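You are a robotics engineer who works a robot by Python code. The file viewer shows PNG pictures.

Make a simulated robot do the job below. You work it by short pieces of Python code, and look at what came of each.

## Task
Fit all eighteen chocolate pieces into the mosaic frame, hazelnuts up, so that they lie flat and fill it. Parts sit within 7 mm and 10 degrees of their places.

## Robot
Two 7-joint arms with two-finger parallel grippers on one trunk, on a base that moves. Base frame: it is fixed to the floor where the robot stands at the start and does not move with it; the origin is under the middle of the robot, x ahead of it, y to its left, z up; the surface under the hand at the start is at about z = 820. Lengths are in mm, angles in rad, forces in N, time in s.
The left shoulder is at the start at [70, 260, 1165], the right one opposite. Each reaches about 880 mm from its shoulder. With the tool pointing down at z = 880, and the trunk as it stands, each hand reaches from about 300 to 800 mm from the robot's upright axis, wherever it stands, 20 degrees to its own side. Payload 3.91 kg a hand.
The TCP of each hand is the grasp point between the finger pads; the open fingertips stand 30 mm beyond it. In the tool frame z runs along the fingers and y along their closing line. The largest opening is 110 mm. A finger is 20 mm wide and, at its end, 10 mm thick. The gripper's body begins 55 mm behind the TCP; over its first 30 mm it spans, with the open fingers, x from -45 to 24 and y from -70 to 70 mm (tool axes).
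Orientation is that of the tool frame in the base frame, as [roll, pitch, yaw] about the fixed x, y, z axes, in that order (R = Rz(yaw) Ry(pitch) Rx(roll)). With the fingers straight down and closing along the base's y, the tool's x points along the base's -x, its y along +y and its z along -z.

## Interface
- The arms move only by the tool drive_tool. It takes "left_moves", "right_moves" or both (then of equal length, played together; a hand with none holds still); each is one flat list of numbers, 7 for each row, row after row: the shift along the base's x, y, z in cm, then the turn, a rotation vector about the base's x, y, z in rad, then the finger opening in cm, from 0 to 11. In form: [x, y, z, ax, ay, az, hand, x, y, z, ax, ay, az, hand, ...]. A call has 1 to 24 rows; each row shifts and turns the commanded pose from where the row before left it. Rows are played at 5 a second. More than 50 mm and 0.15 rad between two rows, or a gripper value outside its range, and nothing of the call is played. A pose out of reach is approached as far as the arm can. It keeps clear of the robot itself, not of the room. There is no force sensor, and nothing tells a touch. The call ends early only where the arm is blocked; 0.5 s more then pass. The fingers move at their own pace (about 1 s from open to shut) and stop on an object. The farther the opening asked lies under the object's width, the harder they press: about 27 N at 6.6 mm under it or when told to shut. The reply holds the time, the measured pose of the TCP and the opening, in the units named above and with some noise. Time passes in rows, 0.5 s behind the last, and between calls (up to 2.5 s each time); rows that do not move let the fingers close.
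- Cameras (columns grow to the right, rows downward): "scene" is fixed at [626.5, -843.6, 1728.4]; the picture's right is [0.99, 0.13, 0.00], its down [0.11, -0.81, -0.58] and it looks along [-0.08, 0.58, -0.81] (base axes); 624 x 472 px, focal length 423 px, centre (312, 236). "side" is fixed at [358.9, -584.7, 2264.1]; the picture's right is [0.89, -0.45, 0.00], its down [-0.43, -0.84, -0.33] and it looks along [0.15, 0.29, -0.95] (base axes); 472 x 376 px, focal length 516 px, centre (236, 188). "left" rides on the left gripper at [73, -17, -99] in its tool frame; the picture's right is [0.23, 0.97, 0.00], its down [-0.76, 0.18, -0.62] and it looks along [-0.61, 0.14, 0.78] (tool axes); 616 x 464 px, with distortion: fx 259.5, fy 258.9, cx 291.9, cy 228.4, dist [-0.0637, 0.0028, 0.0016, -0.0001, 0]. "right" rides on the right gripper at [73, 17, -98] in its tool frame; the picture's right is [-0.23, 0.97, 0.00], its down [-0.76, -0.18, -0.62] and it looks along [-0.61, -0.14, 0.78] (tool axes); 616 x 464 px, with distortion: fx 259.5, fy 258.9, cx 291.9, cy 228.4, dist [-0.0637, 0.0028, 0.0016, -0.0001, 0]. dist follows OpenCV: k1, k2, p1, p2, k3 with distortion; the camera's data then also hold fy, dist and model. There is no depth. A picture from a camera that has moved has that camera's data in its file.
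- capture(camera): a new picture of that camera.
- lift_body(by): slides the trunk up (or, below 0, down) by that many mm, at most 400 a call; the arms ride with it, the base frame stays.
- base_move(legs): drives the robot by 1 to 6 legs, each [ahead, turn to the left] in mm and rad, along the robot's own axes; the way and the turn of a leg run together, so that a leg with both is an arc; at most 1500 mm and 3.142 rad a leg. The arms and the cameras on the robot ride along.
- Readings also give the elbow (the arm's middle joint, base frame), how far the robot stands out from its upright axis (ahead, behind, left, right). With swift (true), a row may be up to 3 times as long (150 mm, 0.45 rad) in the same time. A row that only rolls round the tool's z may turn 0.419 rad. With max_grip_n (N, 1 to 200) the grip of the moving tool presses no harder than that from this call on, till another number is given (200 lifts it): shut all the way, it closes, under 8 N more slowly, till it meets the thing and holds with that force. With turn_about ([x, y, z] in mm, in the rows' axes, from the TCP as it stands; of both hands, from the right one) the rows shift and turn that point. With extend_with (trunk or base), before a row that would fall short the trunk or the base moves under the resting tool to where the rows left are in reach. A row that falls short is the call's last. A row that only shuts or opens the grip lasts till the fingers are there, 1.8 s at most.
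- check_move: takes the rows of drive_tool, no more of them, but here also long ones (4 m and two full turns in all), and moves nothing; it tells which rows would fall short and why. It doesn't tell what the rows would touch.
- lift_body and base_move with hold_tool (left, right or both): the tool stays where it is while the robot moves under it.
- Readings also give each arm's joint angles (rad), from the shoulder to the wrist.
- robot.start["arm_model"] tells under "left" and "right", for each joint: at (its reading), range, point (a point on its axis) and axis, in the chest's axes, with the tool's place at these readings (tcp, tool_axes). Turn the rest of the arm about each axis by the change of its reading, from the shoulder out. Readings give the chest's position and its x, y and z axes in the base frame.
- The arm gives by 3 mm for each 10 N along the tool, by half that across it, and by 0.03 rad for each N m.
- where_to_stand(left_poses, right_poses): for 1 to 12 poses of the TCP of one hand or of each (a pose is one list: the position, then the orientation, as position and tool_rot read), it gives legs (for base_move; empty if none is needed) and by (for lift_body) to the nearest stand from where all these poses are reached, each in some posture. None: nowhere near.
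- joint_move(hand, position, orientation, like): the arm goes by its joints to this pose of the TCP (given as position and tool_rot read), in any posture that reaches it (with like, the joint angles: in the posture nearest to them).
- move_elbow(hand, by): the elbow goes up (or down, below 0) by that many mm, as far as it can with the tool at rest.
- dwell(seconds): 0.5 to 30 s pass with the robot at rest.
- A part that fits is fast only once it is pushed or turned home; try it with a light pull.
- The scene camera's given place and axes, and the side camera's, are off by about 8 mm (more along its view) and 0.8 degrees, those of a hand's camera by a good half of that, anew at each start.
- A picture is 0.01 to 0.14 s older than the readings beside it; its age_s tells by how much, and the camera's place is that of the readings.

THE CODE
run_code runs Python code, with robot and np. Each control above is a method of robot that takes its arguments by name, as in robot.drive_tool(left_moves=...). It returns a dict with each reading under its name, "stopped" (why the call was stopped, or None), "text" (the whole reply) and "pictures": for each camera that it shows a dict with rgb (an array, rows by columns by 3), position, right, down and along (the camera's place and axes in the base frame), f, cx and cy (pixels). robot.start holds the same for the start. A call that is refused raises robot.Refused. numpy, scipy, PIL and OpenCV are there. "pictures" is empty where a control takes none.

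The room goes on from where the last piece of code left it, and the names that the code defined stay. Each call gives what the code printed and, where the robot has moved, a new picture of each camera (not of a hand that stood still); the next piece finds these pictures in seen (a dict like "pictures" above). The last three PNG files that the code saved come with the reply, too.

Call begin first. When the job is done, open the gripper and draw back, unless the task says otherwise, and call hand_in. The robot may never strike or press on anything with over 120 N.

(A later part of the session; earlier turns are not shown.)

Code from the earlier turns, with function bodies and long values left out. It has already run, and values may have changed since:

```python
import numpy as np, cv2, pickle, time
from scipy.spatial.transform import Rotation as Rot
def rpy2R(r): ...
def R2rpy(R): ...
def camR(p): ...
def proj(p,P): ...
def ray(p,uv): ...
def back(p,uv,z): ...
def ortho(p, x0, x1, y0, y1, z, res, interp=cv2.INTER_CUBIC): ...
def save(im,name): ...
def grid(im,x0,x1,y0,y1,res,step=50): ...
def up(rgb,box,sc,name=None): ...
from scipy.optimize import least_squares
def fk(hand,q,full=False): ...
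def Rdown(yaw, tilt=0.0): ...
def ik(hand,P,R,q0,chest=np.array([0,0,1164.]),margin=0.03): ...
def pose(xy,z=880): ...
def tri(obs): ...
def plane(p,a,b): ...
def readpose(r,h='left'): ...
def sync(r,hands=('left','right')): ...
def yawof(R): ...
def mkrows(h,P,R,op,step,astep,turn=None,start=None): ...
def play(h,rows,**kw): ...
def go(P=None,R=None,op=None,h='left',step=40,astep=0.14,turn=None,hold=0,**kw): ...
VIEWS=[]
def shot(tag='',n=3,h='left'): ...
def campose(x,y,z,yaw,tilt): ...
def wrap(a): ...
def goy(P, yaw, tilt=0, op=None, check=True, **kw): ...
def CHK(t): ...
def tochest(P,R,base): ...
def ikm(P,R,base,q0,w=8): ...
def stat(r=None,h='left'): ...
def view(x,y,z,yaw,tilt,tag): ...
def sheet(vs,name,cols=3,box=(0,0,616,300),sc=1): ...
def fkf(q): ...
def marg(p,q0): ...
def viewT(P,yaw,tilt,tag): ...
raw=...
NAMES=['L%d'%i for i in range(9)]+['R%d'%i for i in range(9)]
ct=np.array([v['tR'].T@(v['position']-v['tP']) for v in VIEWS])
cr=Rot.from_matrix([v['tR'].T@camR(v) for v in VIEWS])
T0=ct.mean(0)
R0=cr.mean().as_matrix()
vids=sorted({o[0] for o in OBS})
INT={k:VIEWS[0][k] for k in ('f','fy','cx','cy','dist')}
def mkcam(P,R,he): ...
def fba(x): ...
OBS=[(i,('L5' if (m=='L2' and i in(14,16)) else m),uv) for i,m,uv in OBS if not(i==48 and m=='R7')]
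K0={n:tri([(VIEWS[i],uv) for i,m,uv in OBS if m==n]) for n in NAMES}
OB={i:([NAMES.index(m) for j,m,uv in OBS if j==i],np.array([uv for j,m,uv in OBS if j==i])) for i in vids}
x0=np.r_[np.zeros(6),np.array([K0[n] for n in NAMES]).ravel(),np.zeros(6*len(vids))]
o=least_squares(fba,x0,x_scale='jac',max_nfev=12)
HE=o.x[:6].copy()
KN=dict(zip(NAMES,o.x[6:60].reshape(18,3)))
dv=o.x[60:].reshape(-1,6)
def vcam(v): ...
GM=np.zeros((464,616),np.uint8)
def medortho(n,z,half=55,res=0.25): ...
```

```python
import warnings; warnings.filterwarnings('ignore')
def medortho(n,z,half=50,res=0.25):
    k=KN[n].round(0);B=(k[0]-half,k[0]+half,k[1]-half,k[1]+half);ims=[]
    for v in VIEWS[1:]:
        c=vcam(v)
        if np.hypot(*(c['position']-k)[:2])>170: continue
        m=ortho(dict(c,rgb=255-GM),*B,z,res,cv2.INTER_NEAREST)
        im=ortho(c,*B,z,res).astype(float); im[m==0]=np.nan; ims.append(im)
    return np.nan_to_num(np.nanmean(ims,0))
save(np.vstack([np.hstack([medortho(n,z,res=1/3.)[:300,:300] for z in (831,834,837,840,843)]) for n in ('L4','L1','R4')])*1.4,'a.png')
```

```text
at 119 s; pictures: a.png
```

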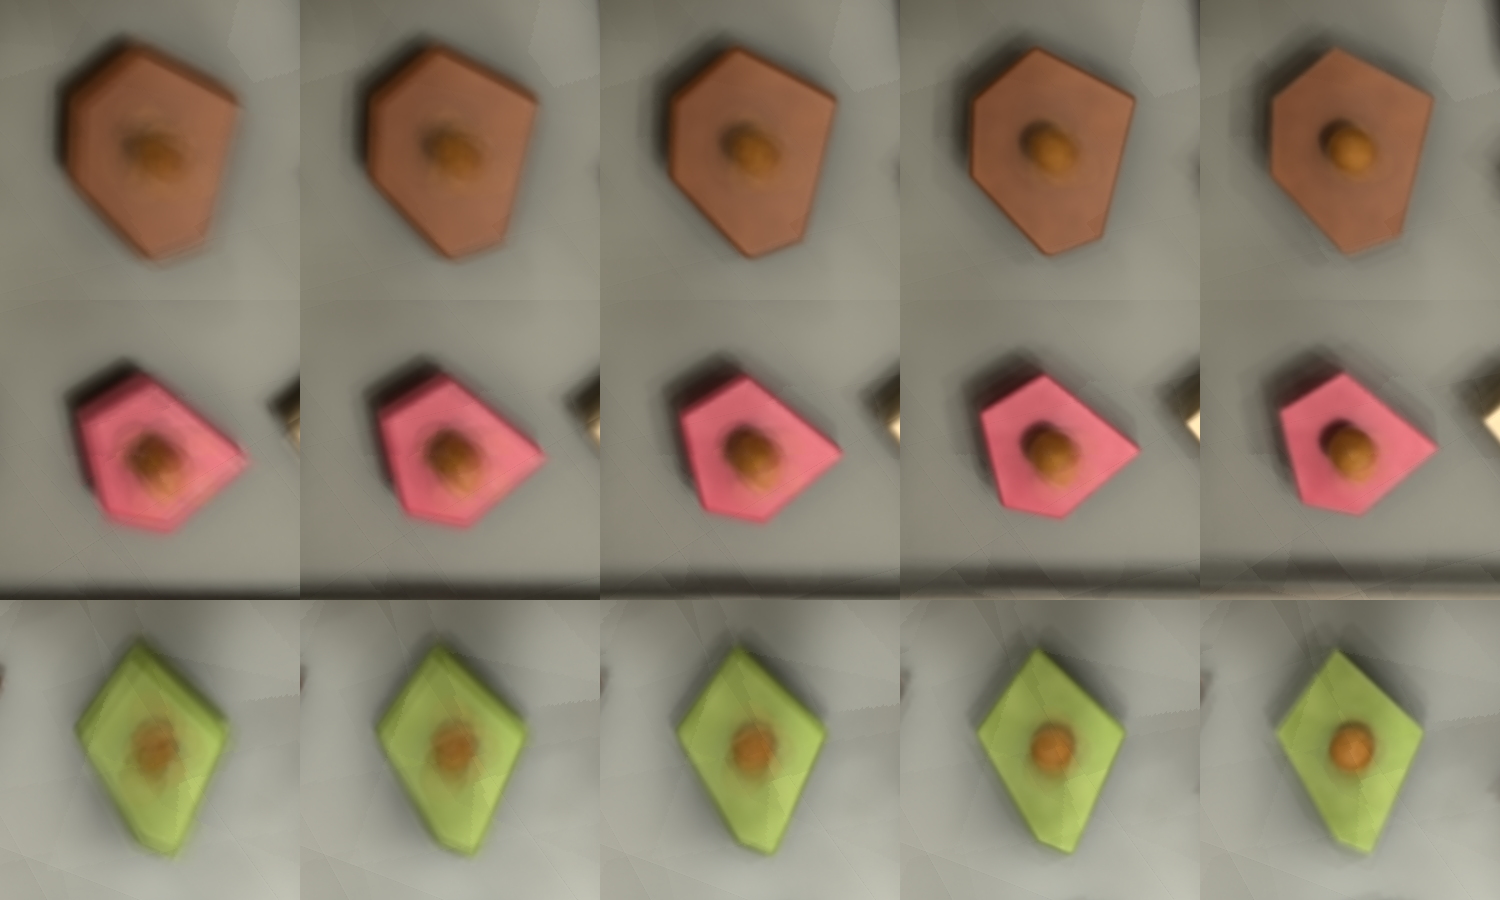

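```python
def gam(im,g=0.6): return 255*(np.clip(im,0,255)/255.)**g
for pre,fn in (('L','a.png'),('R','b.png')):
    ims=[]
    for i in range(9):
        im=np.ascontiguousarray(np.clip(gam(medortho(pre+str(i),840)[:400,:400],0.65)*1.1,0,255).astype(np.uint8)); cv2.putText(im,pre+str(i),(5,20),0,0.7,(255,255,0),2); ims.append(im)
    save(np.vstack([np.hstack(ims[i:i+3]) for i in (0,3,6)]),fn)
B=(580,880,-320,50);ims=[]
for v in VIEWS[1:4]+VIEWS[25:36]:
    c=vcam(v);m=ortho(dict(c,rgb=255-GM),*B,838,0.25,cv2.INTER_NEAREST);im=ortho(c,*B,838,0.25).astype(float); im[m==0]=np.nan; ims.append(im)
save(gam(np.nan_to_num(np.nanmean(ims,0)),0.7),'c.png')
```

```text
at 119 s; pictures: a.png, b.png, c.png
```

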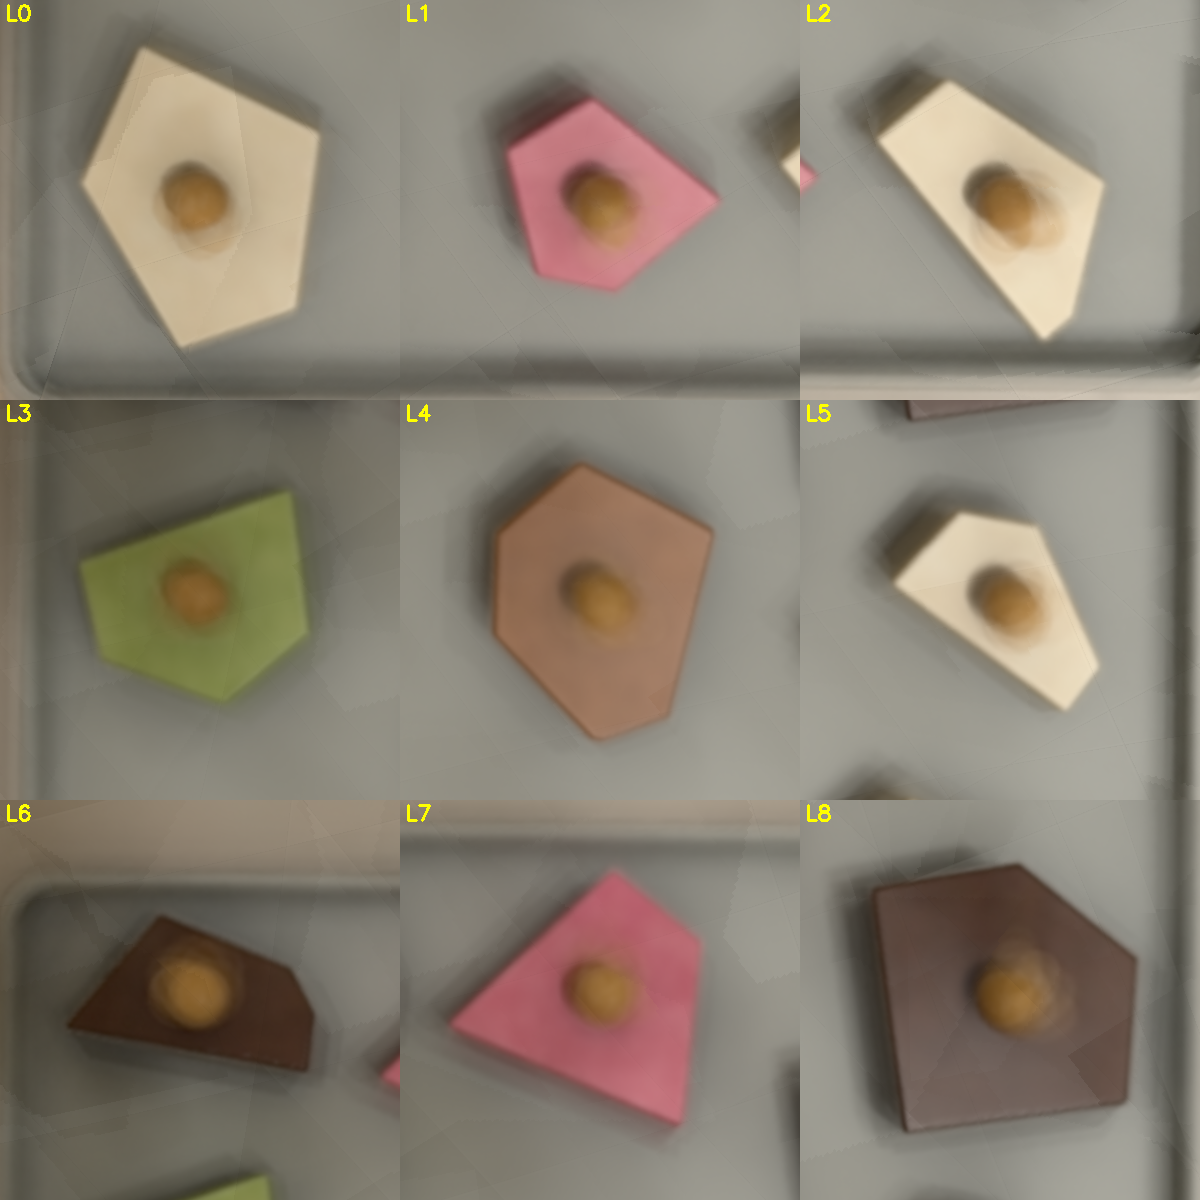

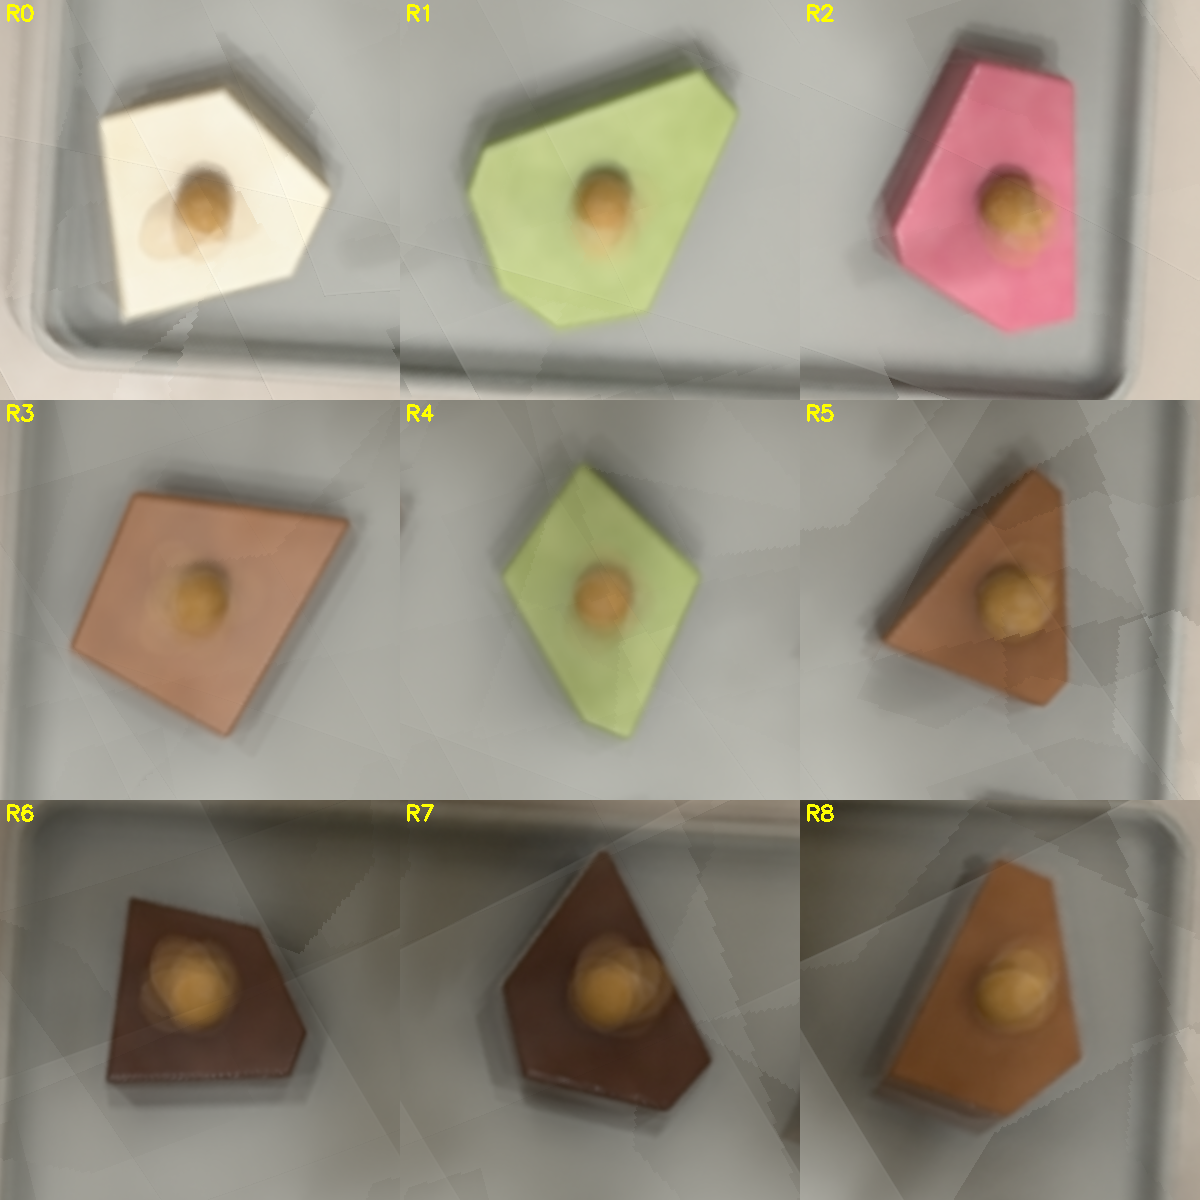

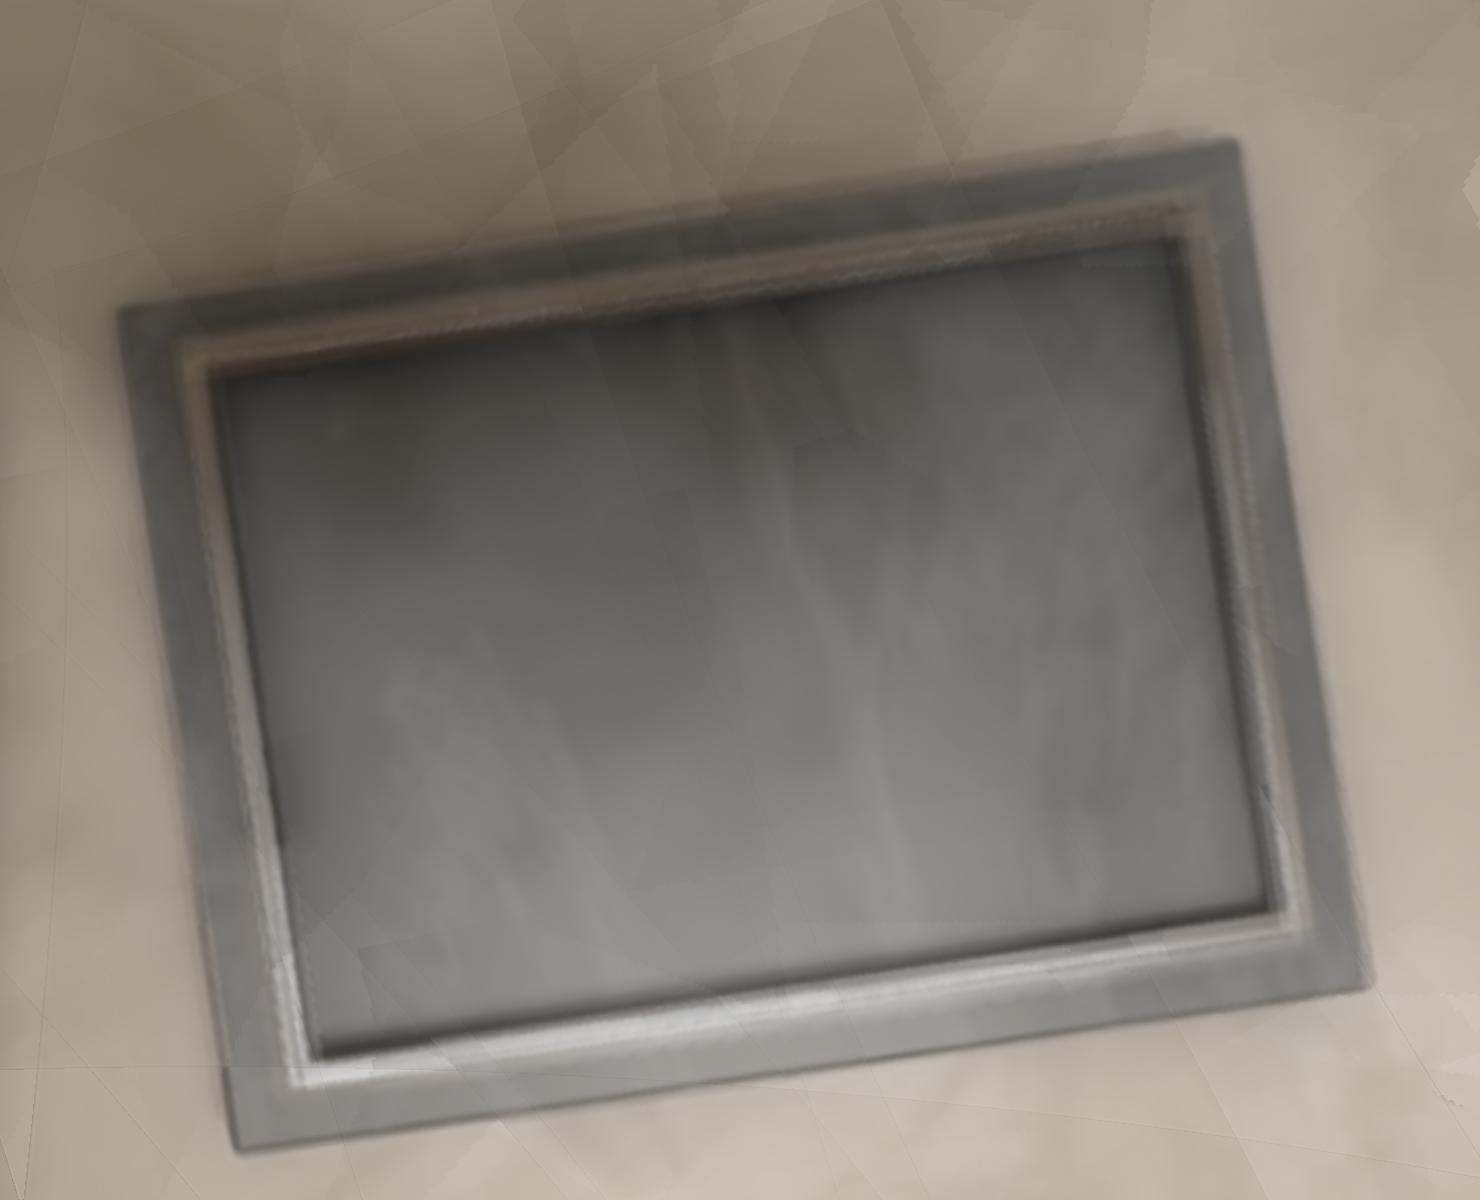

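```python
save(gam(np.vstack([np.hstack([up(VIEWS[2]['rgb'],(400,30,500,130),6),up(VIEWS[3]['rgb'],(200,10,300,110),6),up(VIEWS[29]['rgb'],(0,0,100,100),6)]),np.hstack([up(VIEWS[28]['rgb'],(450,120,550,220),6),up(VIEWS[35]['rgb'],(225,0,325,100),6),up(VIEWS[48]['rgb'],(500,150,600,250),6)])]),0.6),'a.png')
```

```text
at 119 s; pictures: a.png
```

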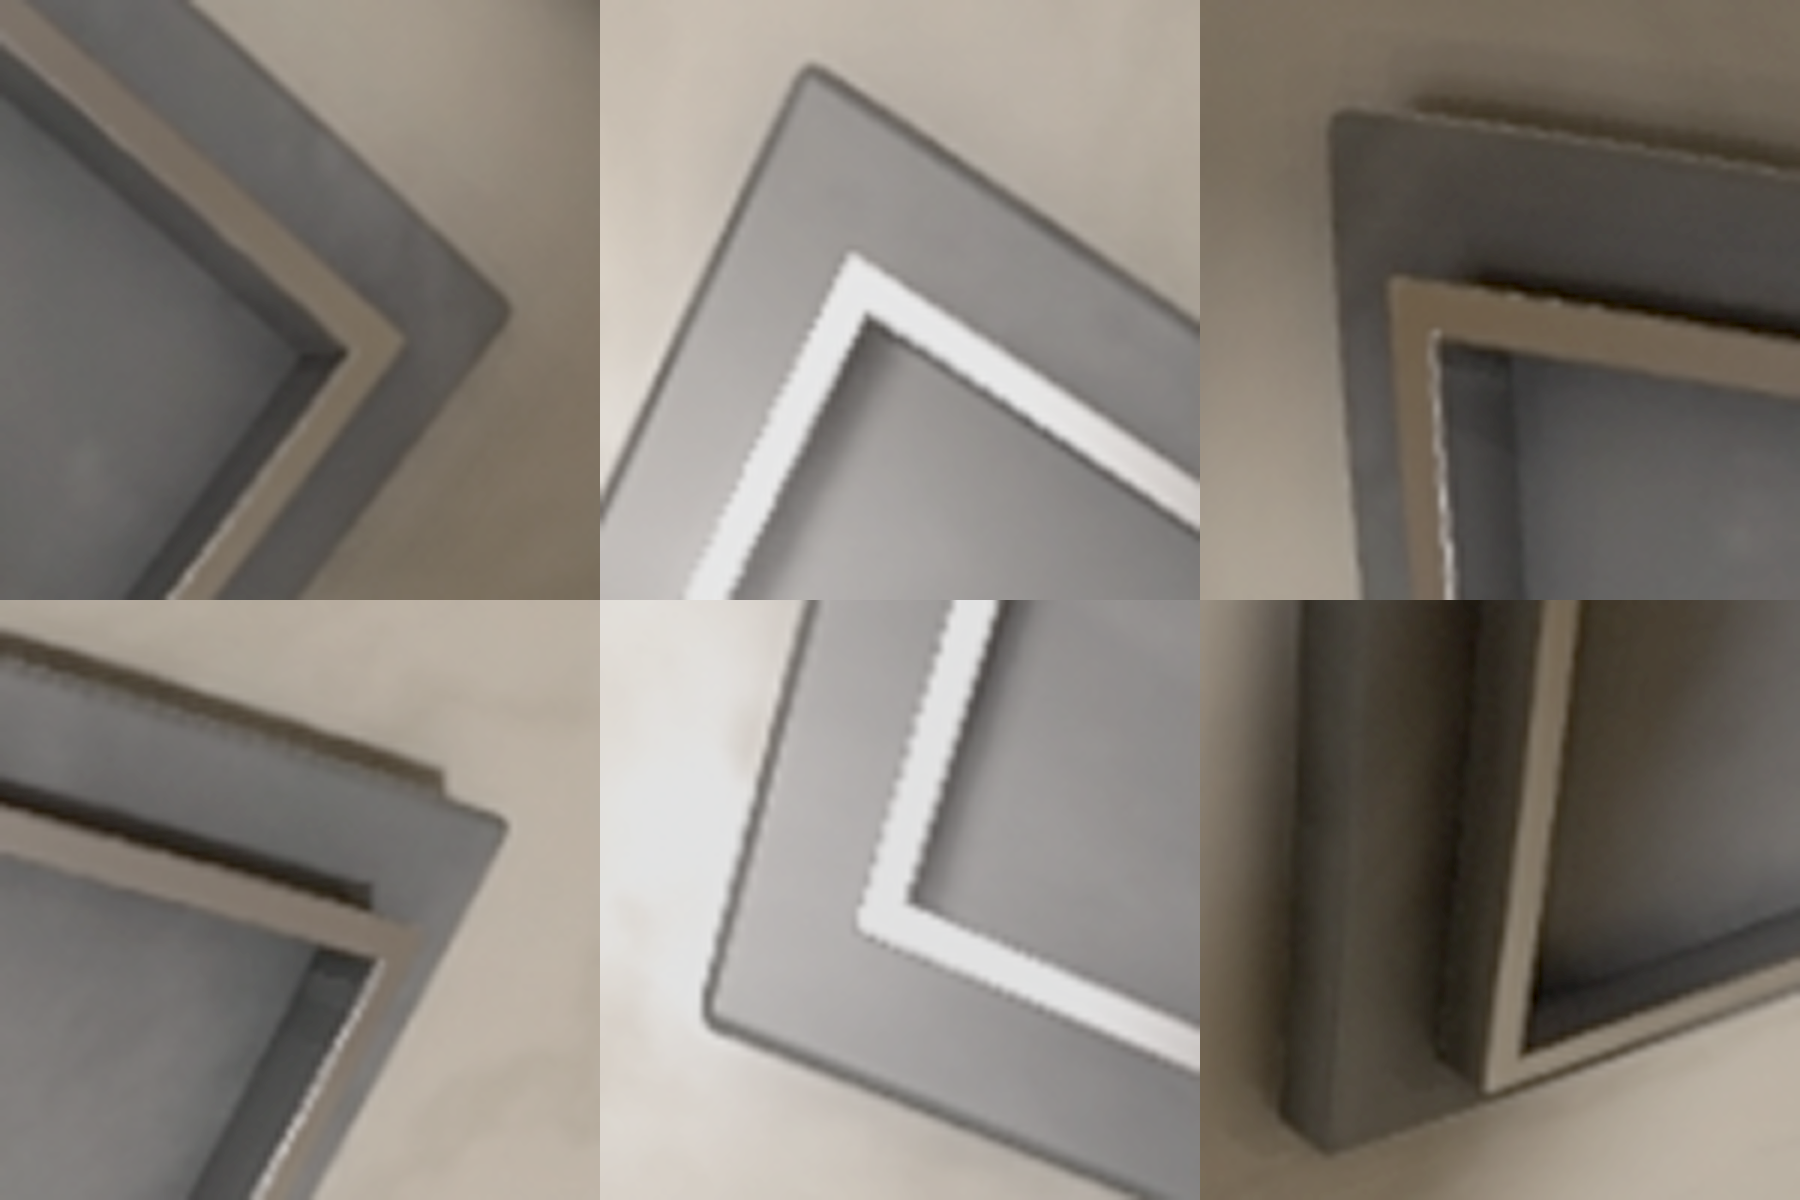

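```python
PX={'L0':[(143,46),(320,132),(297,307),(181,348),(81,184)],
'L1':[(593,98),(721,199),(617,291),(538,275),(507,153)],
'L2':[(949,80),(1105,183),(1073,316),(1045,340),(878,139)],
'L3':[(80,563),(291,490),(308,632),(225,704),(101,658)],
'L4':[(583,462),(714,530),(669,716),(597,741),(493,635),(496,535)],
'L5':[(959,512),(1037,526),(1099,667),(1066,711),(894,582)],
'L6':[(160,914),(291,968),(315,1016),(307,1072),(67,1026)],
'L7':[(614,869),(702,943),(682,1125),(450,1025)],
'L8':[(874,888),(1019,863),(1138,958),(1127,1103),(905,1132)],
'R0':[(100,120),(224,88),(331,194),(293,275),(123,321)],
'R1':[(485,149),(701,69),(738,110),(648,311),(558,329),(501,290),(469,193)],
'R2':[(978,60),(1073,80),(1076,317),(1010,333),(903,264),(895,232)],
'R3':[(134,492),(350,520),(228,737),(71,649)],
'R4':[(583,463),(700,576),(628,739),(585,721),(503,577)],
'R5':[(1035,467),(1061,491),(1068,681),(1044,707),(884,641)],
'R6':[(131,897),(260,928),(306,1032),(290,1077),(107,1082)],
'R7':[(604,848),(712,1060),(668,1110),(525,1075),(503,988)],
'R8':[(1000,858),(1052,880),(1081,1056),(1006,1116),(889,1080)]}
def area(p): return 0.5*np.sum(p[:,0]*np.roll(p[:,1],-1)-np.roll(p[:,0],-1)*p[:,1])
def cent(p):
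    q=np.roll(p,-1,0);c=p[:,0]*q[:,1]-q[:,0]*p[:,1];return ((p+q)*c[:,None]).sum(0)/(3*c.sum())
POLY={}
for n,l in PX.items():
    k=KN[n].round(0);a=np.array(l,float)%400
    p=np.c_[k[0]+50-a[:,1]*.25,k[1]+50-a[:,0]*.25]
    POLY[n]=p if area(p)>0 else p[::-1].copy()
    print(n,round(area(POLY[n])),(cent(POLY[n])-KN[n][:2]).round(1))
print(sum(area(p) for p in POLY.values()))
C=lambda i:vcam(VIEWS[i])
print('inner top',tri([(C(2),(457.6,88.3)),(C(29),(39.6,55.4))]),'outer top',tri([(C(2),(467.1,86.3)),(C(29),(31.2,46.2))]),'board',tri([(C(2),(484.9,81.3)),(C(29),(21.2,18.7))]))
print('near left inner',back(C(3),np.array([244.2,62.5]),844),'near right inner',back(C(35),np.array([276.5,49.7]),844),back(C(48),np.array([553.2,226]),844),'far right',back(C(28),np.array([512.6,179.5]),844))
print('board',back(C(3),np.array([234.8,20]),832),back(C(35),np.array([241.8,70]),832),back(C(28),np.array([534.6,156.5]),832))
```

```text
L0 2922 [ 0.1 -0.7]
L1 1542 [ 0.1 -0.4]
L2 1805 [ 0. -1.]
L3 2005 [-0.1 -0.4]
L4 2621 [ 0.1 -0.4]
L5 1307 [-0.4 -1.1]
L6 1426 [ 0.1 -0.7]
L7 2190 [ 0.4 -0.9]
L8 3465 [-0.3 -0.5]
R0 2291 [-0.8 -0.5]
R1 2720 [-0.4  0.1]
R2 2251 [ 0.2 -0.4]
R3 2515 [-0.1 -0.4]
R4 1848 [-0.2 -0.3]
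R5 1518 [-0.3 -0.7]
R6 1742 [-0.1 -0.4]
R7 1932 [-0.2 -0.4]
R8 1819 [-0.7  0. ]
37919.28125
inner top [785.61234144  -2.40163914 845.20392586] outer top [789.85223748   3.41958552 846.16276304] board [804.71463648  23.79248338 833.09000908]
near left inner [616.0081638  -28.32569199 844.        ] near right inner [ 652.72823381 -266.77402241  844.        ] [ 824.83399943 -237.14087811  844.        ] far right [ 820.57327726 -245.67860283  844.        ]
board [589.6047766   -7.87913808 832.        ] [ 632.97654447 -294.2192226   832.        ] [ 847.72510047 -264.47083461  832.        ]
at 119 s; pictures: none, as the robot has not moved
```

```python
lib4=r'''
from scipy.ndimage import map_coordinates, gaussian_filter1d
from scipy.sparse import lil_matrix
def rot2(a): return np.array([[np.cos(a),-np.sin(a)],[np.sin(a),np.cos(a)]])
def rect(F,grow=(0,0)):
    a,b=F[3]/2+grow[0],F[4]/2+grow[1]
    return np.array([[-a,-b],[a,-b],[a,b],[-a,b]])@rot2(F[2]).T+F[:2]
def segdist(P,a,b):
    d=b-a;t=np.clip((P-a)@d/(d@d+1e-9),0,1);return np.linalg.norm(P-a-t[:,None]*d,axis=1)
def knobmask(c,kn,shape=(464,616),grow=2.0):
    m=np.zeros(shape,np.uint8);ang=np.linspace(0,2*np.pi,16,endpoint=False)
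    for k in kn:
        P=np.array([k+[r*np.cos(a),r*np.sin(a),z] for r,z in((7+grow,0),(8+grow,9),(6+grow,17),(3+grow,20)) for a in ang])
        q=(P-c['position'])@c['R']
        if (q[:,2]<20).any() or (np.hypot(q[:,0],q[:,1])>1.8*q[:,2]).any(): continue
        cv2.fillConvexPoly(m,cv2.convexHull(proj(c,P).round().astype(np.int32)),255)
    return m
def measure_edge(img,c,A,B,mask,search=2.5,seglen=14,trim=2.0,ming=2.0,minpts=4):
    # returns list of (t, uv, normal, strength, off)
    q=(np.array([A,B,(A+B)/2])-c['position'])@c['R']
    L3=np.linalg.norm(B-A)
    ts=np.linspace(0,1,max(int(L3*2),8));P=A+ts[:,None]*(B-A)
    q=(P-c['position'])@c['R'];ok=(q[:,2]>20)&(np.hypot(q[:,0],q[:,1])<1.7*q[:,2])
    if ok.sum()<6: return []
    ts=ts[ok];uv=proj(c,P[ok]);sl=np.r_[0,np.cumsum(np.linalg.norm(np.diff(uv,axis=0),axis=1))]
    if sl[-1]<2*trim+minpts-1: return []
    ss=np.arange(trim,sl[-1]-trim,1.0);ts=np.interp(ss,sl,ts)
    uv=proj(c,A+ts[:,None]*(B-A));tg=proj(c,A+(ts[:,None]+0.01)*(B-A))-uv;tg/=np.linalg.norm(tg,axis=1,keepdims=True);nr=np.c_[tg[:,1],-tg[:,0]]
    W=search+2;H,Wd=mask.shape
    ok=(uv[:,0]>W+1)&(uv[:,0]<Wd-W-2)&(uv[:,1]>W+1)&(uv[:,1]<H-W-2)
    for d in(-2,0,2):
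        p=(uv+d*nr).round().astype(int);ok&=mask[np.clip(p[:,1],0,H-1),np.clip(p[:,0],0,Wd-1)]==0
    idx=np.nonzero(ok)[0]
    if len(idx)<minpts: return []
    offs=np.arange(-W,W+.01,0.25);S=uv[idx,None]+offs[None,:,None]*nr[idx,None]
    prof=cv2.remap(img,S[...,0].astype(np.float32),S[...,1].astype(np.float32),cv2.INTER_CUBIC)
    out=[]
    for run in np.split(np.arange(len(idx)),np.nonzero(np.diff(idx)>1)[0]+1):
        if len(run)<minpts: continue
        for sg in np.array_split(run,max(1,int(round(len(run)/seglen)))):
            g=gaussian_filter1d(prof[sg].mean(0),2.0,axis=0,order=1,mode='nearest')*4
            m=np.linalg.norm(g,axis=1);w=np.abs(offs)<=search
            pk=[i for i in range(1,len(m)-1) if w[i] and m[i]>=m[i-1] and m[i]>m[i+1] and m[i]>ming]
            if not pk: continue
            i=max(pk,key=lambda i:m[i]*np.exp(-0.5*(offs[i]/search)**2))
            o=offs[i]+0.25*0.5*(m[i-1]-m[i+1])/(m[i-1]-2*m[i]+m[i+1])
            t=ts[idx[sg]].mean();u=proj(c,A+t*(B-A));n=nr[idx[sg]].mean(0);n/=np.linalg.norm(n)
            out.append((t,u+o*n,n,m[i],o,len(sg)))
    return out
def prism_edges(c,poly,zt,zb,minside=3.0):
    # kinds: 0 top edge with its side hidden, 1 top edge with its side seen, 2 bottom edge
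    E=[];n=len(poly)
    for i in range(n):
        a,b=poly[i],poly[(i+1)%n];d=b-a;no=np.array([d[1],-d[0]])/np.linalg.norm(d);m=(a+b)/2
        f=(c['position'][:2]-m)@no
        u=proj(c,np.array([[*m,zt],[*m,zb],[*(m+d*.01),zt]]));tg=u[2]-u[0];tg/=np.linalg.norm(tg);w=abs((u[1]-u[0])@[tg[1],-tg[0]])
        if f<0 or w<0.3: E.append((i,0))
        elif w>minside: E+=[(i,1),(i,2)]
    return E
'''
open('lib4.py','w').write(lib4); exec(lib4)
FR=np.array([718.8,-135.7,np.arctan2(785.6-616+820.6-652.7,0)*0+np.arctan2(-2.4+28.3-245.7+266.8,785.6-616+820.6-652.7),171.,243.])
G=dict(ztL=840.,ztR=840.,zbL=824.,zbR=824.,off1=0.,zr=845.,zf=833.,rw=5.,bx=22.,by=22.,zbd=832.)
GK=list(G)
print(FR,rect(FR))
def edge3(key,POLY,FR,G):
    n,i,kind=key
    if n in POLY:
        p=POLY[n];a,b=p[i],p[(i+1)%len(p)];z=G['zb'+n[0]] if kind==2 else G['zt'+n[0]]
        if kind==1: z=z+G['off1']
    else:
        if n=='in': p=rect(FR);z=G['zf'] if kind==2 else G['zr']
        elif n=='out': p=rect(FR,(G['rw'],G['rw']));z=G['zr']
        elif n=='bd': p=rect(FR,(G['bx'],G['by']));z=G['zbd']
        a,b=p[i],p[(i+1)%4]
    return np.r_[a,z],np.r_[b,z]
def frame_keys(c,FR,G):
    K=[('in',i,k) for i,k in [((2-i)%4,k) for i,k in prism_edges(c,rect(FR)[::-1],G['zr'],G['zf'])]]
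    K+=[('out',i,k) for i,k in prism_edges(c,rect(FR,(G['rw'],)*2),G['zr'],G['zf']) if k<2]
    return K
def prep(v):
    if 'g' not in v: v['g']=(255*(v['f32']/255)**0.8).astype(np.float32)
    return v['g']
def collect(vs,search):
    M=[]
    for v in vs:
        c=vcam(v);img=prep(v);mask=GM|knobmask(c,[np.r_[cent(POLY[n]),840] for n in NAMES])
        keys=[]
        for n in NAMES:
            k=cent(POLY[n])
            if np.linalg.norm(c['position'][:2]-k)>300: continue
            keys+=[(n,i,kd) for i,kd in prism_edges(c,POLY[n],G['zt'+n[0]],G['zb'+n[0]])]
        if np.linalg.norm(c['position'][:2]-FR[:2])<330: keys+=frame_keys(c,FR,G)
        for key in keys:
            A,B=edge3(key,POLY,FR,G)
            for t,uv,nr,st,o,ln in measure_edge(img,c,A,B,mask,search,seglen=14 if key[0] in POLY else 30):
                M.append((v['id'],key,t,uv,nr,st,o,ln))
    return M
def overlay(v,sc=2,box=(0,0,616,300),M=None):
    c=vcam(v);im=np.ascontiguousarray(gam(up(v['rgb'],box,sc),0.7).astype(np.uint8))
    f=lambda u:tuple((((np.array(u)-box[:2])+0.5)*sc*16-8).round().astype(int))
    for m in M:
        if m[0]==v['id']:
            t=np.array([m[4][1],-m[4][0]])*m[7]*.3
            cv2.line(im,f(m[3]-t),f(m[3]+t),[(0,255,0),(255,255,0),(0,160,255)][m[1][2]],1,cv2.LINE_AA,4)
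    return im
t=time.time();M=collect(VIEWS[1:],3.0);print(len(M),time.time()-t)
save(np.vstack([overlay(VIEWS[8],3,M=M),overlay(VIEWS[27],3,M=M)]),'a.png')
```

```text
[ 7.18800000e+02 -1.35700000e+02  1.38369366e-01  1.71000000e+02
  2.43000000e+02] [[ 650.87547232 -267.83159554]
 [ 820.24109251 -244.24586473]
 [ 786.72452768   -3.56840446]
 [ 617.35890749  -27.15413527]]
4286 6.168846607208252
at 119 s; pictures: a.png
```

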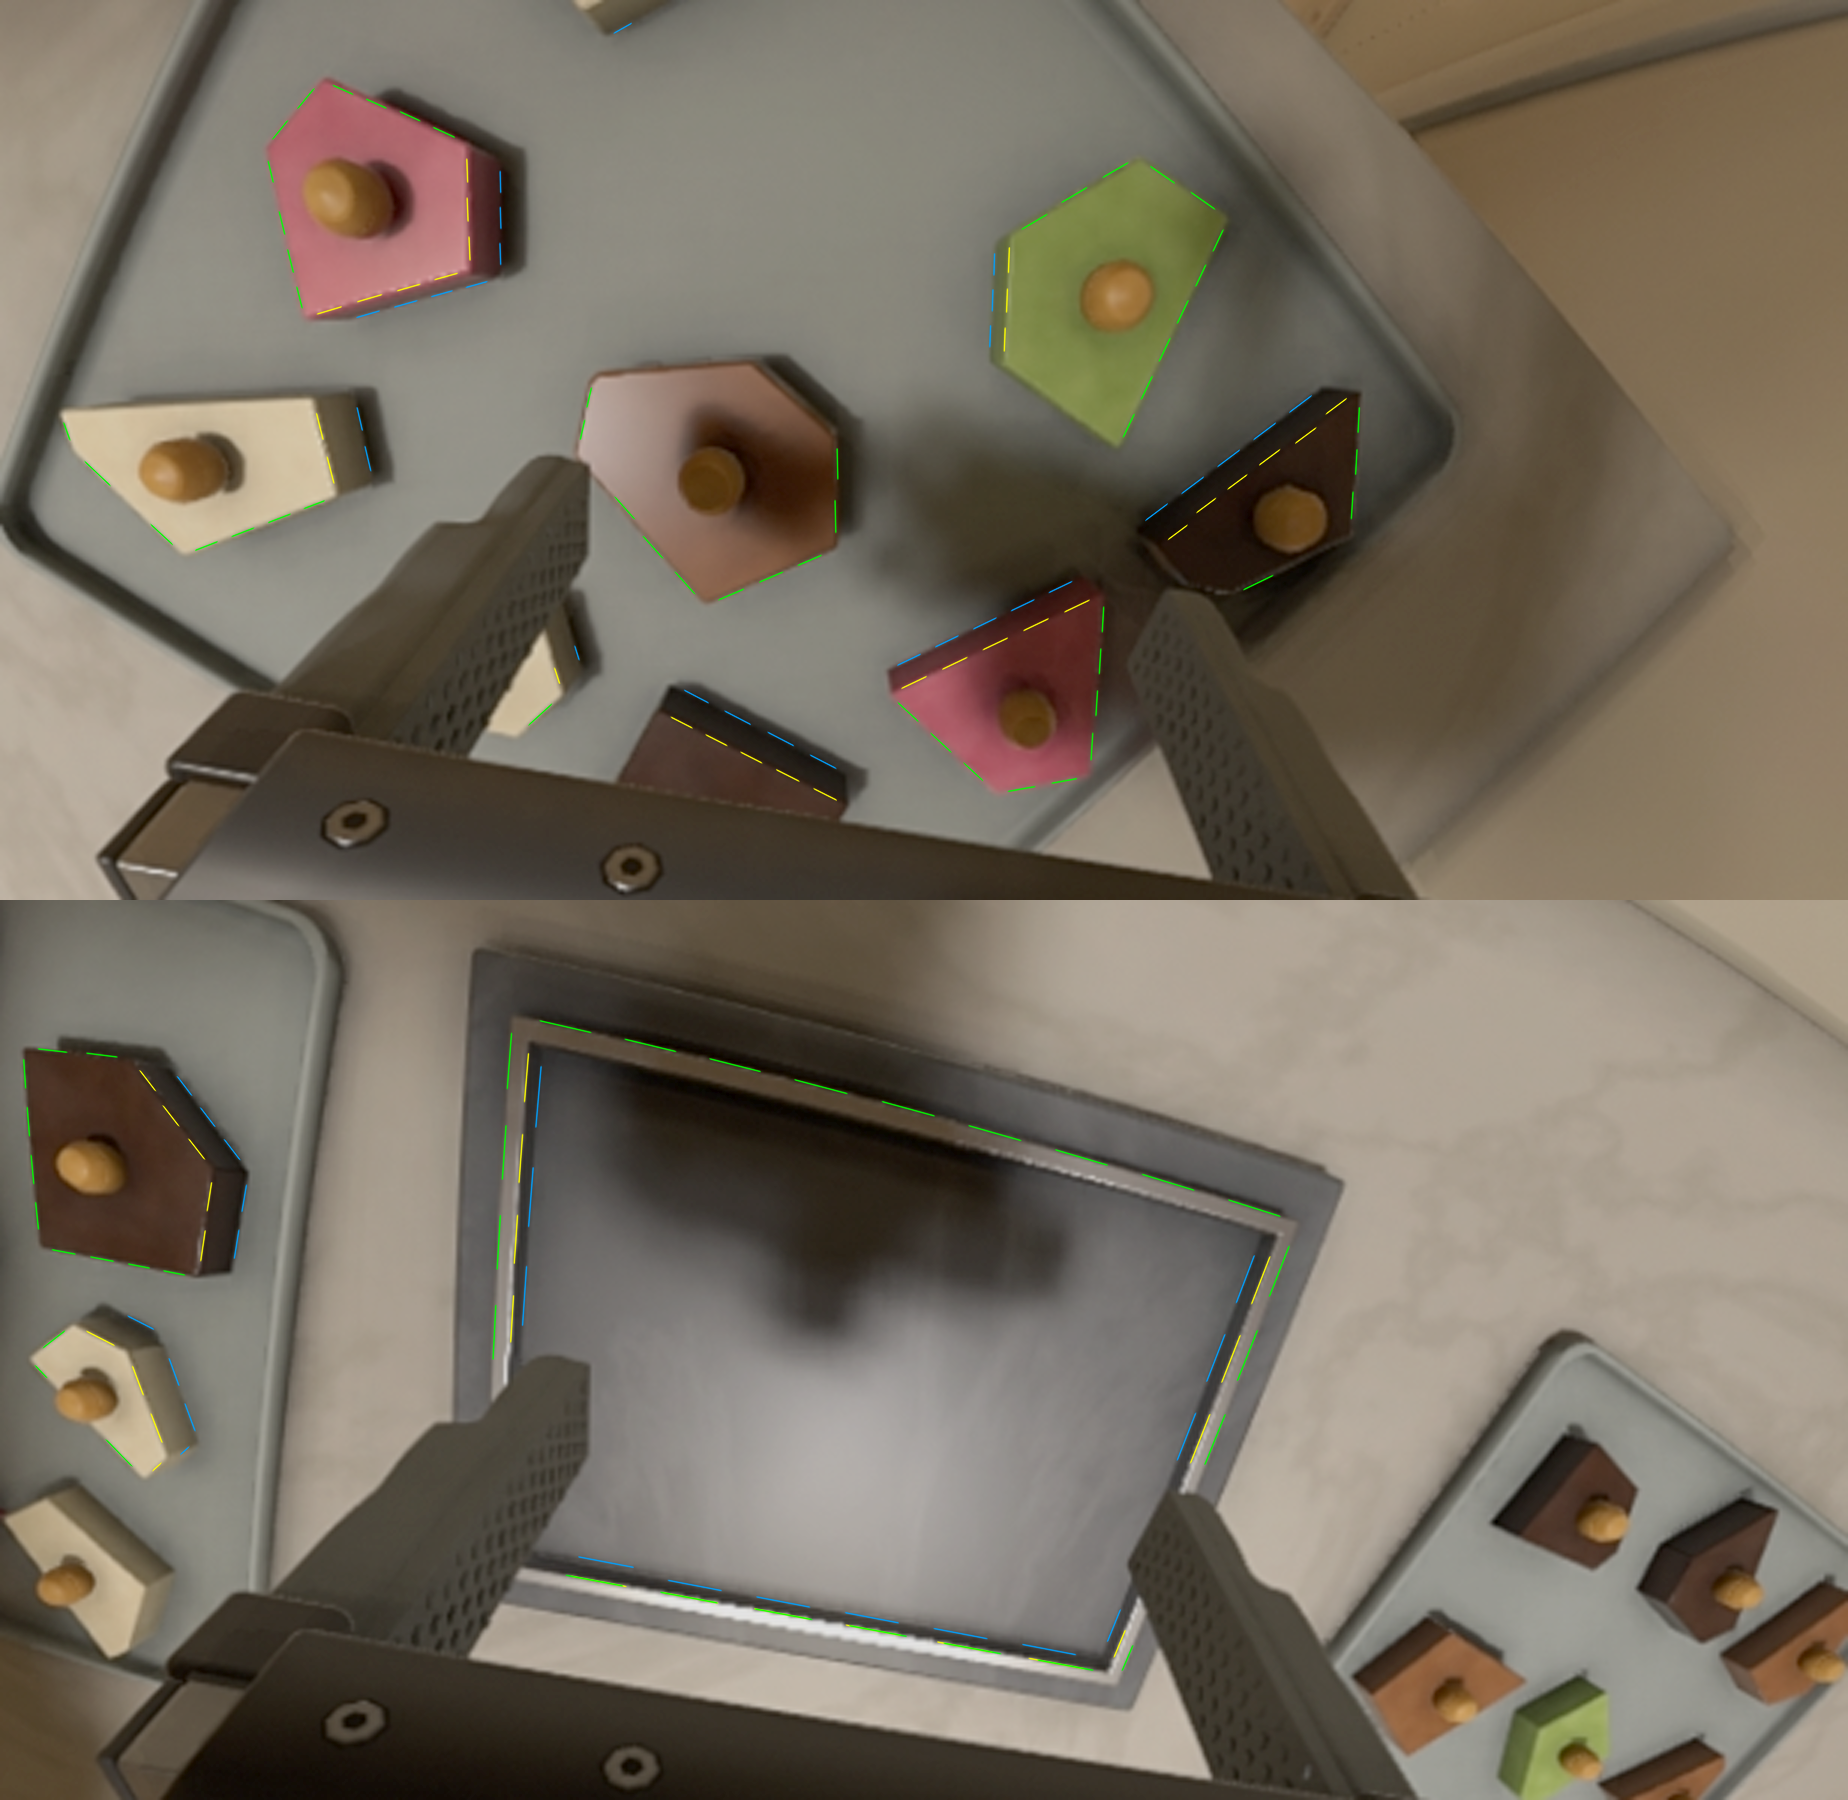

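```python
def projn(q):
    x=q[:,0]/q[:,2];y=q[:,1]/q[:,2];k1,k2,p1,p2,k3=INT['dist'];r2=x*x+y*y;d=1+k1*r2+k2*r2*r2
    return np.c_[INT['f']*(x*d+2*p1*x*y+p2*(r2+2*x*x))+INT['cx'],INT['fy']*(y*d+p1*(r2+2*y*y)+2*p2*x*y)+INT['cy']]
def solveBA(M,vs,iters=4,freeint=False):
    global HE,FR,G,POLY
    vid=[v['id'] for v in vs];vi=np.array([vid.index(m[0]) for m in M])
    keys=sorted({m[1] for m in M});kd={k:i for i,k in enumerate(keys)};ki=np.array([kd[m[1]] for m in M])
    T=np.array([m[2] for m in M]);UV=np.array([m[3] for m in M]);NR=np.array([m[4] for m in M])
    sig=np.array([(0.2,0.3,0.4)[m[1][2]]*np.sqrt(1+(6/m[5])**2)*np.sqrt(14/min(m[7],14)) for m in M])
    mP=np.array([v['mP'] for v in vs]);mR=np.array([v['mR'] for v in vs])
    dv0=np.array([np.r_[v['eP']-v['mP'],Rot.from_matrix(v['eR']@v['mR'].T).as_rotvec()] for v in vs])
    sizes=[POLY[n].size for n in NAMES];offs=np.r_[0,np.cumsum(sizes)]
    ng=6+5+len(GK)+2
    x=np.r_[HE,FR,[G[k] for k in GK],G2[0],G2[1],np.concatenate([POLY[n].ravel() for n in NAMES]),dv0.ravel()];npz=ng+offs[-1]
    def unpack(x): return x[:6],x[6:11],dict(zip(GK,x[11:ng-2])),{n:x[ng+offs[i]:ng+offs[i+1]].reshape(-1,2) for i,n in enumerate(NAMES)},x[npz:].reshape(-1,6)
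    def f(x):
        he,fr,g,po,dv=unpack(x)
        E=np.array([edge3(k,po,fr,g) for k in keys]);X=E[ki,0]+T[:,None]*(E[ki,1]-E[ki,0])
        R=Rot.from_rotvec(dv[:,3:]).as_matrix()@mR;cp=mP+dv[:,:3]+R@(T0+he[:3]);cR=R@Rot.from_rotvec(he[3:]).as_matrix()@R0
        q=np.einsum('ni,nij->nj',X-cp[vi],cR[vi])
        return ((projn(q)+x[ng-2:ng]-UV)*NR).sum(1)
    pw=np.zeros(len(x));pm=x.copy()
    pw[:3]=1/4;pw[3:6]=1/0.008;pm[:6]=0;pw[6:npz]=1/20.;pw[ng-2:ng]=1/0.5 if freeint else 1e3;pm[ng-2:ng]=0
    pw[npz:]=np.tile([1/.5]*3+[1/.001]*3,len(vs));pm[npz:]=0
    pid=np.array([NAMES.index(m[1][0]) if m[1][0] in NAMES else -1 for m in M])
    for it in range(iters):
        r=f(x);J=np.zeros((len(M),len(x)))
        for j in range(ng):
            h=1e-5 if j in(3,4,5,8) else 1e-3;y=x.copy();y[j]+=h;J[:,j]=(f(y)-r)/h
        for j in range(max(sizes)):
            y=x.copy()
            for i in range(18):
                if j<sizes[i]: y[ng+offs[i]+j]+=1e-3
            d=(f(y)-r)/1e-3
            for i in range(18):
                if j<sizes[i]: J[pid==i,ng+offs[i]+j]=d[pid==i]
        for j in range(6):
            h=1e-3 if j<3 else 1e-5;y=x.copy();y[npz+j::6]+=h;J[np.arange(len(M)),npz+6*vi+j]=(f(y)-r)/h
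        dx=np.zeros(len(x))
        for k in range(4):
            w=1/sig/np.sqrt(1+((r+J@dx)/sig/1.5)**2);A=(J*w[:,None]);H=A.T@A+np.diag(pw**2)
            dx=-np.linalg.solve(H,A.T@(r*w)+pw**2*(x-pm))
        x=x+dx
    r=f(x);sd=np.sqrt(np.diag(np.linalg.inv(H)))
    he,fr,g,po,dv=unpack(x);HE=he.copy();FR=fr.copy();G=g;POLY={n:p.copy() for n,p in po.items()}
    for v,d in zip(vs,dv): v['eP']=v['mP']+d[:3];v['eR']=Rot.from_rotvec(d[3:]).as_matrix()@v['mR']
    kk=np.array([m[1][2] for m in M])
    print('mad',[round(1.48*np.median(np.abs(r[kk==k])),3) for k in range(3)],'HE',HE.round(4),'sd',sd[:6].round(4),'dv',dv.std(0).round(4),'pp',x[ng-2:ng].round(2))
    print(FR.round(4),{k:round(float(v),2) for k,v in G.items()})
    return r,sd[ng:npz]
G2=[0,0]
for srch in (3.0,2.0,1.5):
    M=collect(VIEWS[1:],srch);r_,sd_=solveBA(M,VIEWS[1:],2)
print(sum(area(p) for p in POLY.values()),FR[3]*FR[4],sd_.max())
```

```text
mad [np.float64(0.235), np.float64(0.3), np.float64(0.278)] HE [ 4.7450e-01 -4.5520e-01 -2.7353e+00  6.1000e-03 -1.4000e-03 -3.1000e-03] sd [1.594e-01 9.260e-02 7.290e-01 2.000e-04 3.000e-04 3.000e-04] dv [0.4343 0.4744 0.44   0.0007 0.0005 0.0008] pp [-0. -0.]
[ 7.186631e+02 -1.352342e+02  1.483000e-01  1.712536e+02  2.412678e+02] {'ztL': 840.94, 'ztR': 841.31, 'zbL': 823.8, 'zbR': 824.53, 'off1': 0.0, 'zr': 846.38, 'zf': 835.13, 'rw': 5.38, 'bx': 22.0, 'by': 22.0, 'zbd': 832.0}
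mad [np.float64(0.207), np.float64(0.304), np.float64(0.269)] HE [ 3.5960e-01 -5.0040e-01 -2.9044e+00  6.1000e-03 -9.0000e-04 -3.8000e-03] sd [1.581e-01 9.160e-02 7.274e-01 2.000e-04 3.000e-04 3.000e-04] dv [0.4421 0.4821 0.4602 0.0007 0.0005 0.0007] pp [-0. -0.]
[ 7.186263e+02 -1.351341e+02  1.488000e-01  1.710150e+02  2.408873e+02] {'ztL': 841.09, 'ztR': 841.43, 'zbL': 824.02, 'zbR': 824.75, 'off1': 0.05, 'zr': 846.92, 'zf': 835.77, 'rw': 5.46, 'bx': 22.0, 'by': 22.0, 'zbd': 832.0}
mad [np.float64(0.201), np.float64(0.306), np.float64(0.26)] HE [ 4.0100e-01 -4.9820e-01 -3.0187e+00  6.1000e-03 -1.0000e-03 -3.7000e-03] sd [1.578e-01 9.150e-02 7.270e-01 2.000e-04 2.000e-04 3.000e-04] dv [0.4372 0.4758 0.4702 0.0006 0.0005 0.0007] pp [-0. -0.]
[ 7.186144e+02 -1.350845e+02  1.489000e-01  1.710015e+02  2.408281e+02] {'ztL': 841.21, 'ztR': 841.51, 'zbL': 824.22, 'zbR': 824.83, 'off1': 0.09, 'zr': 847.11, 'zf': 835.99, 'rw': 5.44, 'bx': 22.0, 'by': 22.0, 'zbd': 832.0}
38131.994267020025 41181.96643779564 19.978221483054735
at 119 s; pictures: none, as the robot has not moved
```

```python
def normals(p):
    d=np.roll(p,-1,0)-p;return np.c_[d[:,1],-d[:,0]]/np.linalg.norm(d,axis=1)[:,None]
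def offset(p,g):
    n=normals(p);c=(n*p).sum(1)+g
    return np.array([np.linalg.solve(np.array([n[i-1],n[i]]),[c[i-1],c[i]]) for i in range(len(p))])
def lens(p): return np.linalg.norm(np.roll(p,-1,0)-p,axis=1)
def angs(p):
    n=normals(p);return 180-np.degrees(np.arccos(np.clip((n*np.roll(n,1,0)).sum(1),-1,1)))
for g in (0.7,0.8,0.9,1.0): print(g,sum(area(offset(p,g)) for p in POLY.values()))
k=0
for n in NAMES:
    p=offset(POLY[n],0.8);print(n,' '.join('<%.1f> %.1f'%(a,l) for a,l in zip(angs(p),lens(p))),' sdmax %.2f'%sd_[k:k+p.size].max());k+=p.size
```

```text
0.7 40495.02477768255
0.8 40838.25048506379
0.9 41182.88867248103
1.0 41528.93933993419
L0 <126.3> 49.0 <101.5> 31.7 <116.4> 45.5 <108.5> 50.7 <87.3> 38.4  sdmax 0.19
L1 <106.7> 33.4 <116.0> 19.7 <128.7> 36.5 <78.8> 42.3 <109.9> 26.6  sdmax 0.24
L2 <90.1> 63.7 <146.0> 8.4 <87.6> 42.1 <109.4> 47.8 <106.9> 24.6  sdmax 4.21
L3 <123.2> 33.8 <119.4> 28.3 <123.2> 37.5 <78.0> 57.5 <96.3> 25.6  sdmax 0.19
L4 <132.9> 26.3 <134.2> 37.7 <113.8> 20.7 <123.5> 49.0 <102.8> 38.8 <112.9> 28.1  sdmax 0.20
L5 <82.7> 55.5 <92.2> 15.1 <117.4> 39.5 <124.1> 20.6 <123.6> 25.7  sdmax 0.86
L6 <60.7> 63.4 <86.8> 18.7 <130.7> 13.2 <154.1> 33.8 <107.6> 38.4  sdmax 1.36
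L7 <66.2> 65.8 <72.9> 47.6 <123.1> 29.4 <97.8> 58.6  sdmax 0.17
L8 <89.8> 56.8 <101.9> 37.5 <124.9> 38.5 <131.1> 38.0 <92.3> 63.4  sdmax 0.17
R0 <82.5> 43.8 <130.3> 23.7 <108.7> 38.2 <122.4> 32.7 <96.1> 52.0  sdmax 0.26
R1 <178.7> 21.8 <143.6> 18.4 <133.8> 23.3 <124.6> 57.4 <153.9> 13.7 <71.7> 76.5 <91.0> 13.1  sdmax 19.12
R2 <146.0> 6.7 <131.0> 34.1 <133.5> 18.6 <103.1> 59.8 <102.4> 26.0 <104.0> 49.4  sdmax 11.81
R3 <97.4> 46.7 <89.9> 64.3 <68.1> 56.3 <104.6> 43.5  sdmax 0.14
R4 <116.6> 33.2 <172.3> 23.8 <59.6> 53.3 <110.2> 42.1 <81.2> 36.1  sdmax 1.03
R5 <71.3> 50.1 <96.6> 4.6 <149.6> 47.1 <172.6> 19.3 <49.9> 67.7  sdmax 19.98
R6 <80.9> 48.3 <104.9> 13.3 <142.3> 27.5 <128.2> 34.7 <83.8> 48.0  sdmax 2.55
R7 <131.2> 23.7 <116.8> 38.3 <116.8> 17.7 <113.1> 61.9 <62.2> 45.2  sdmax 0.41
R8 <82.8> 32.9 <121.9> 24.0 <119.3> 47.1 <115.9> 15.2 <100.1> 61.4  sdmax 0.64
at 119 s; pictures: none, as the robot has not moved
```

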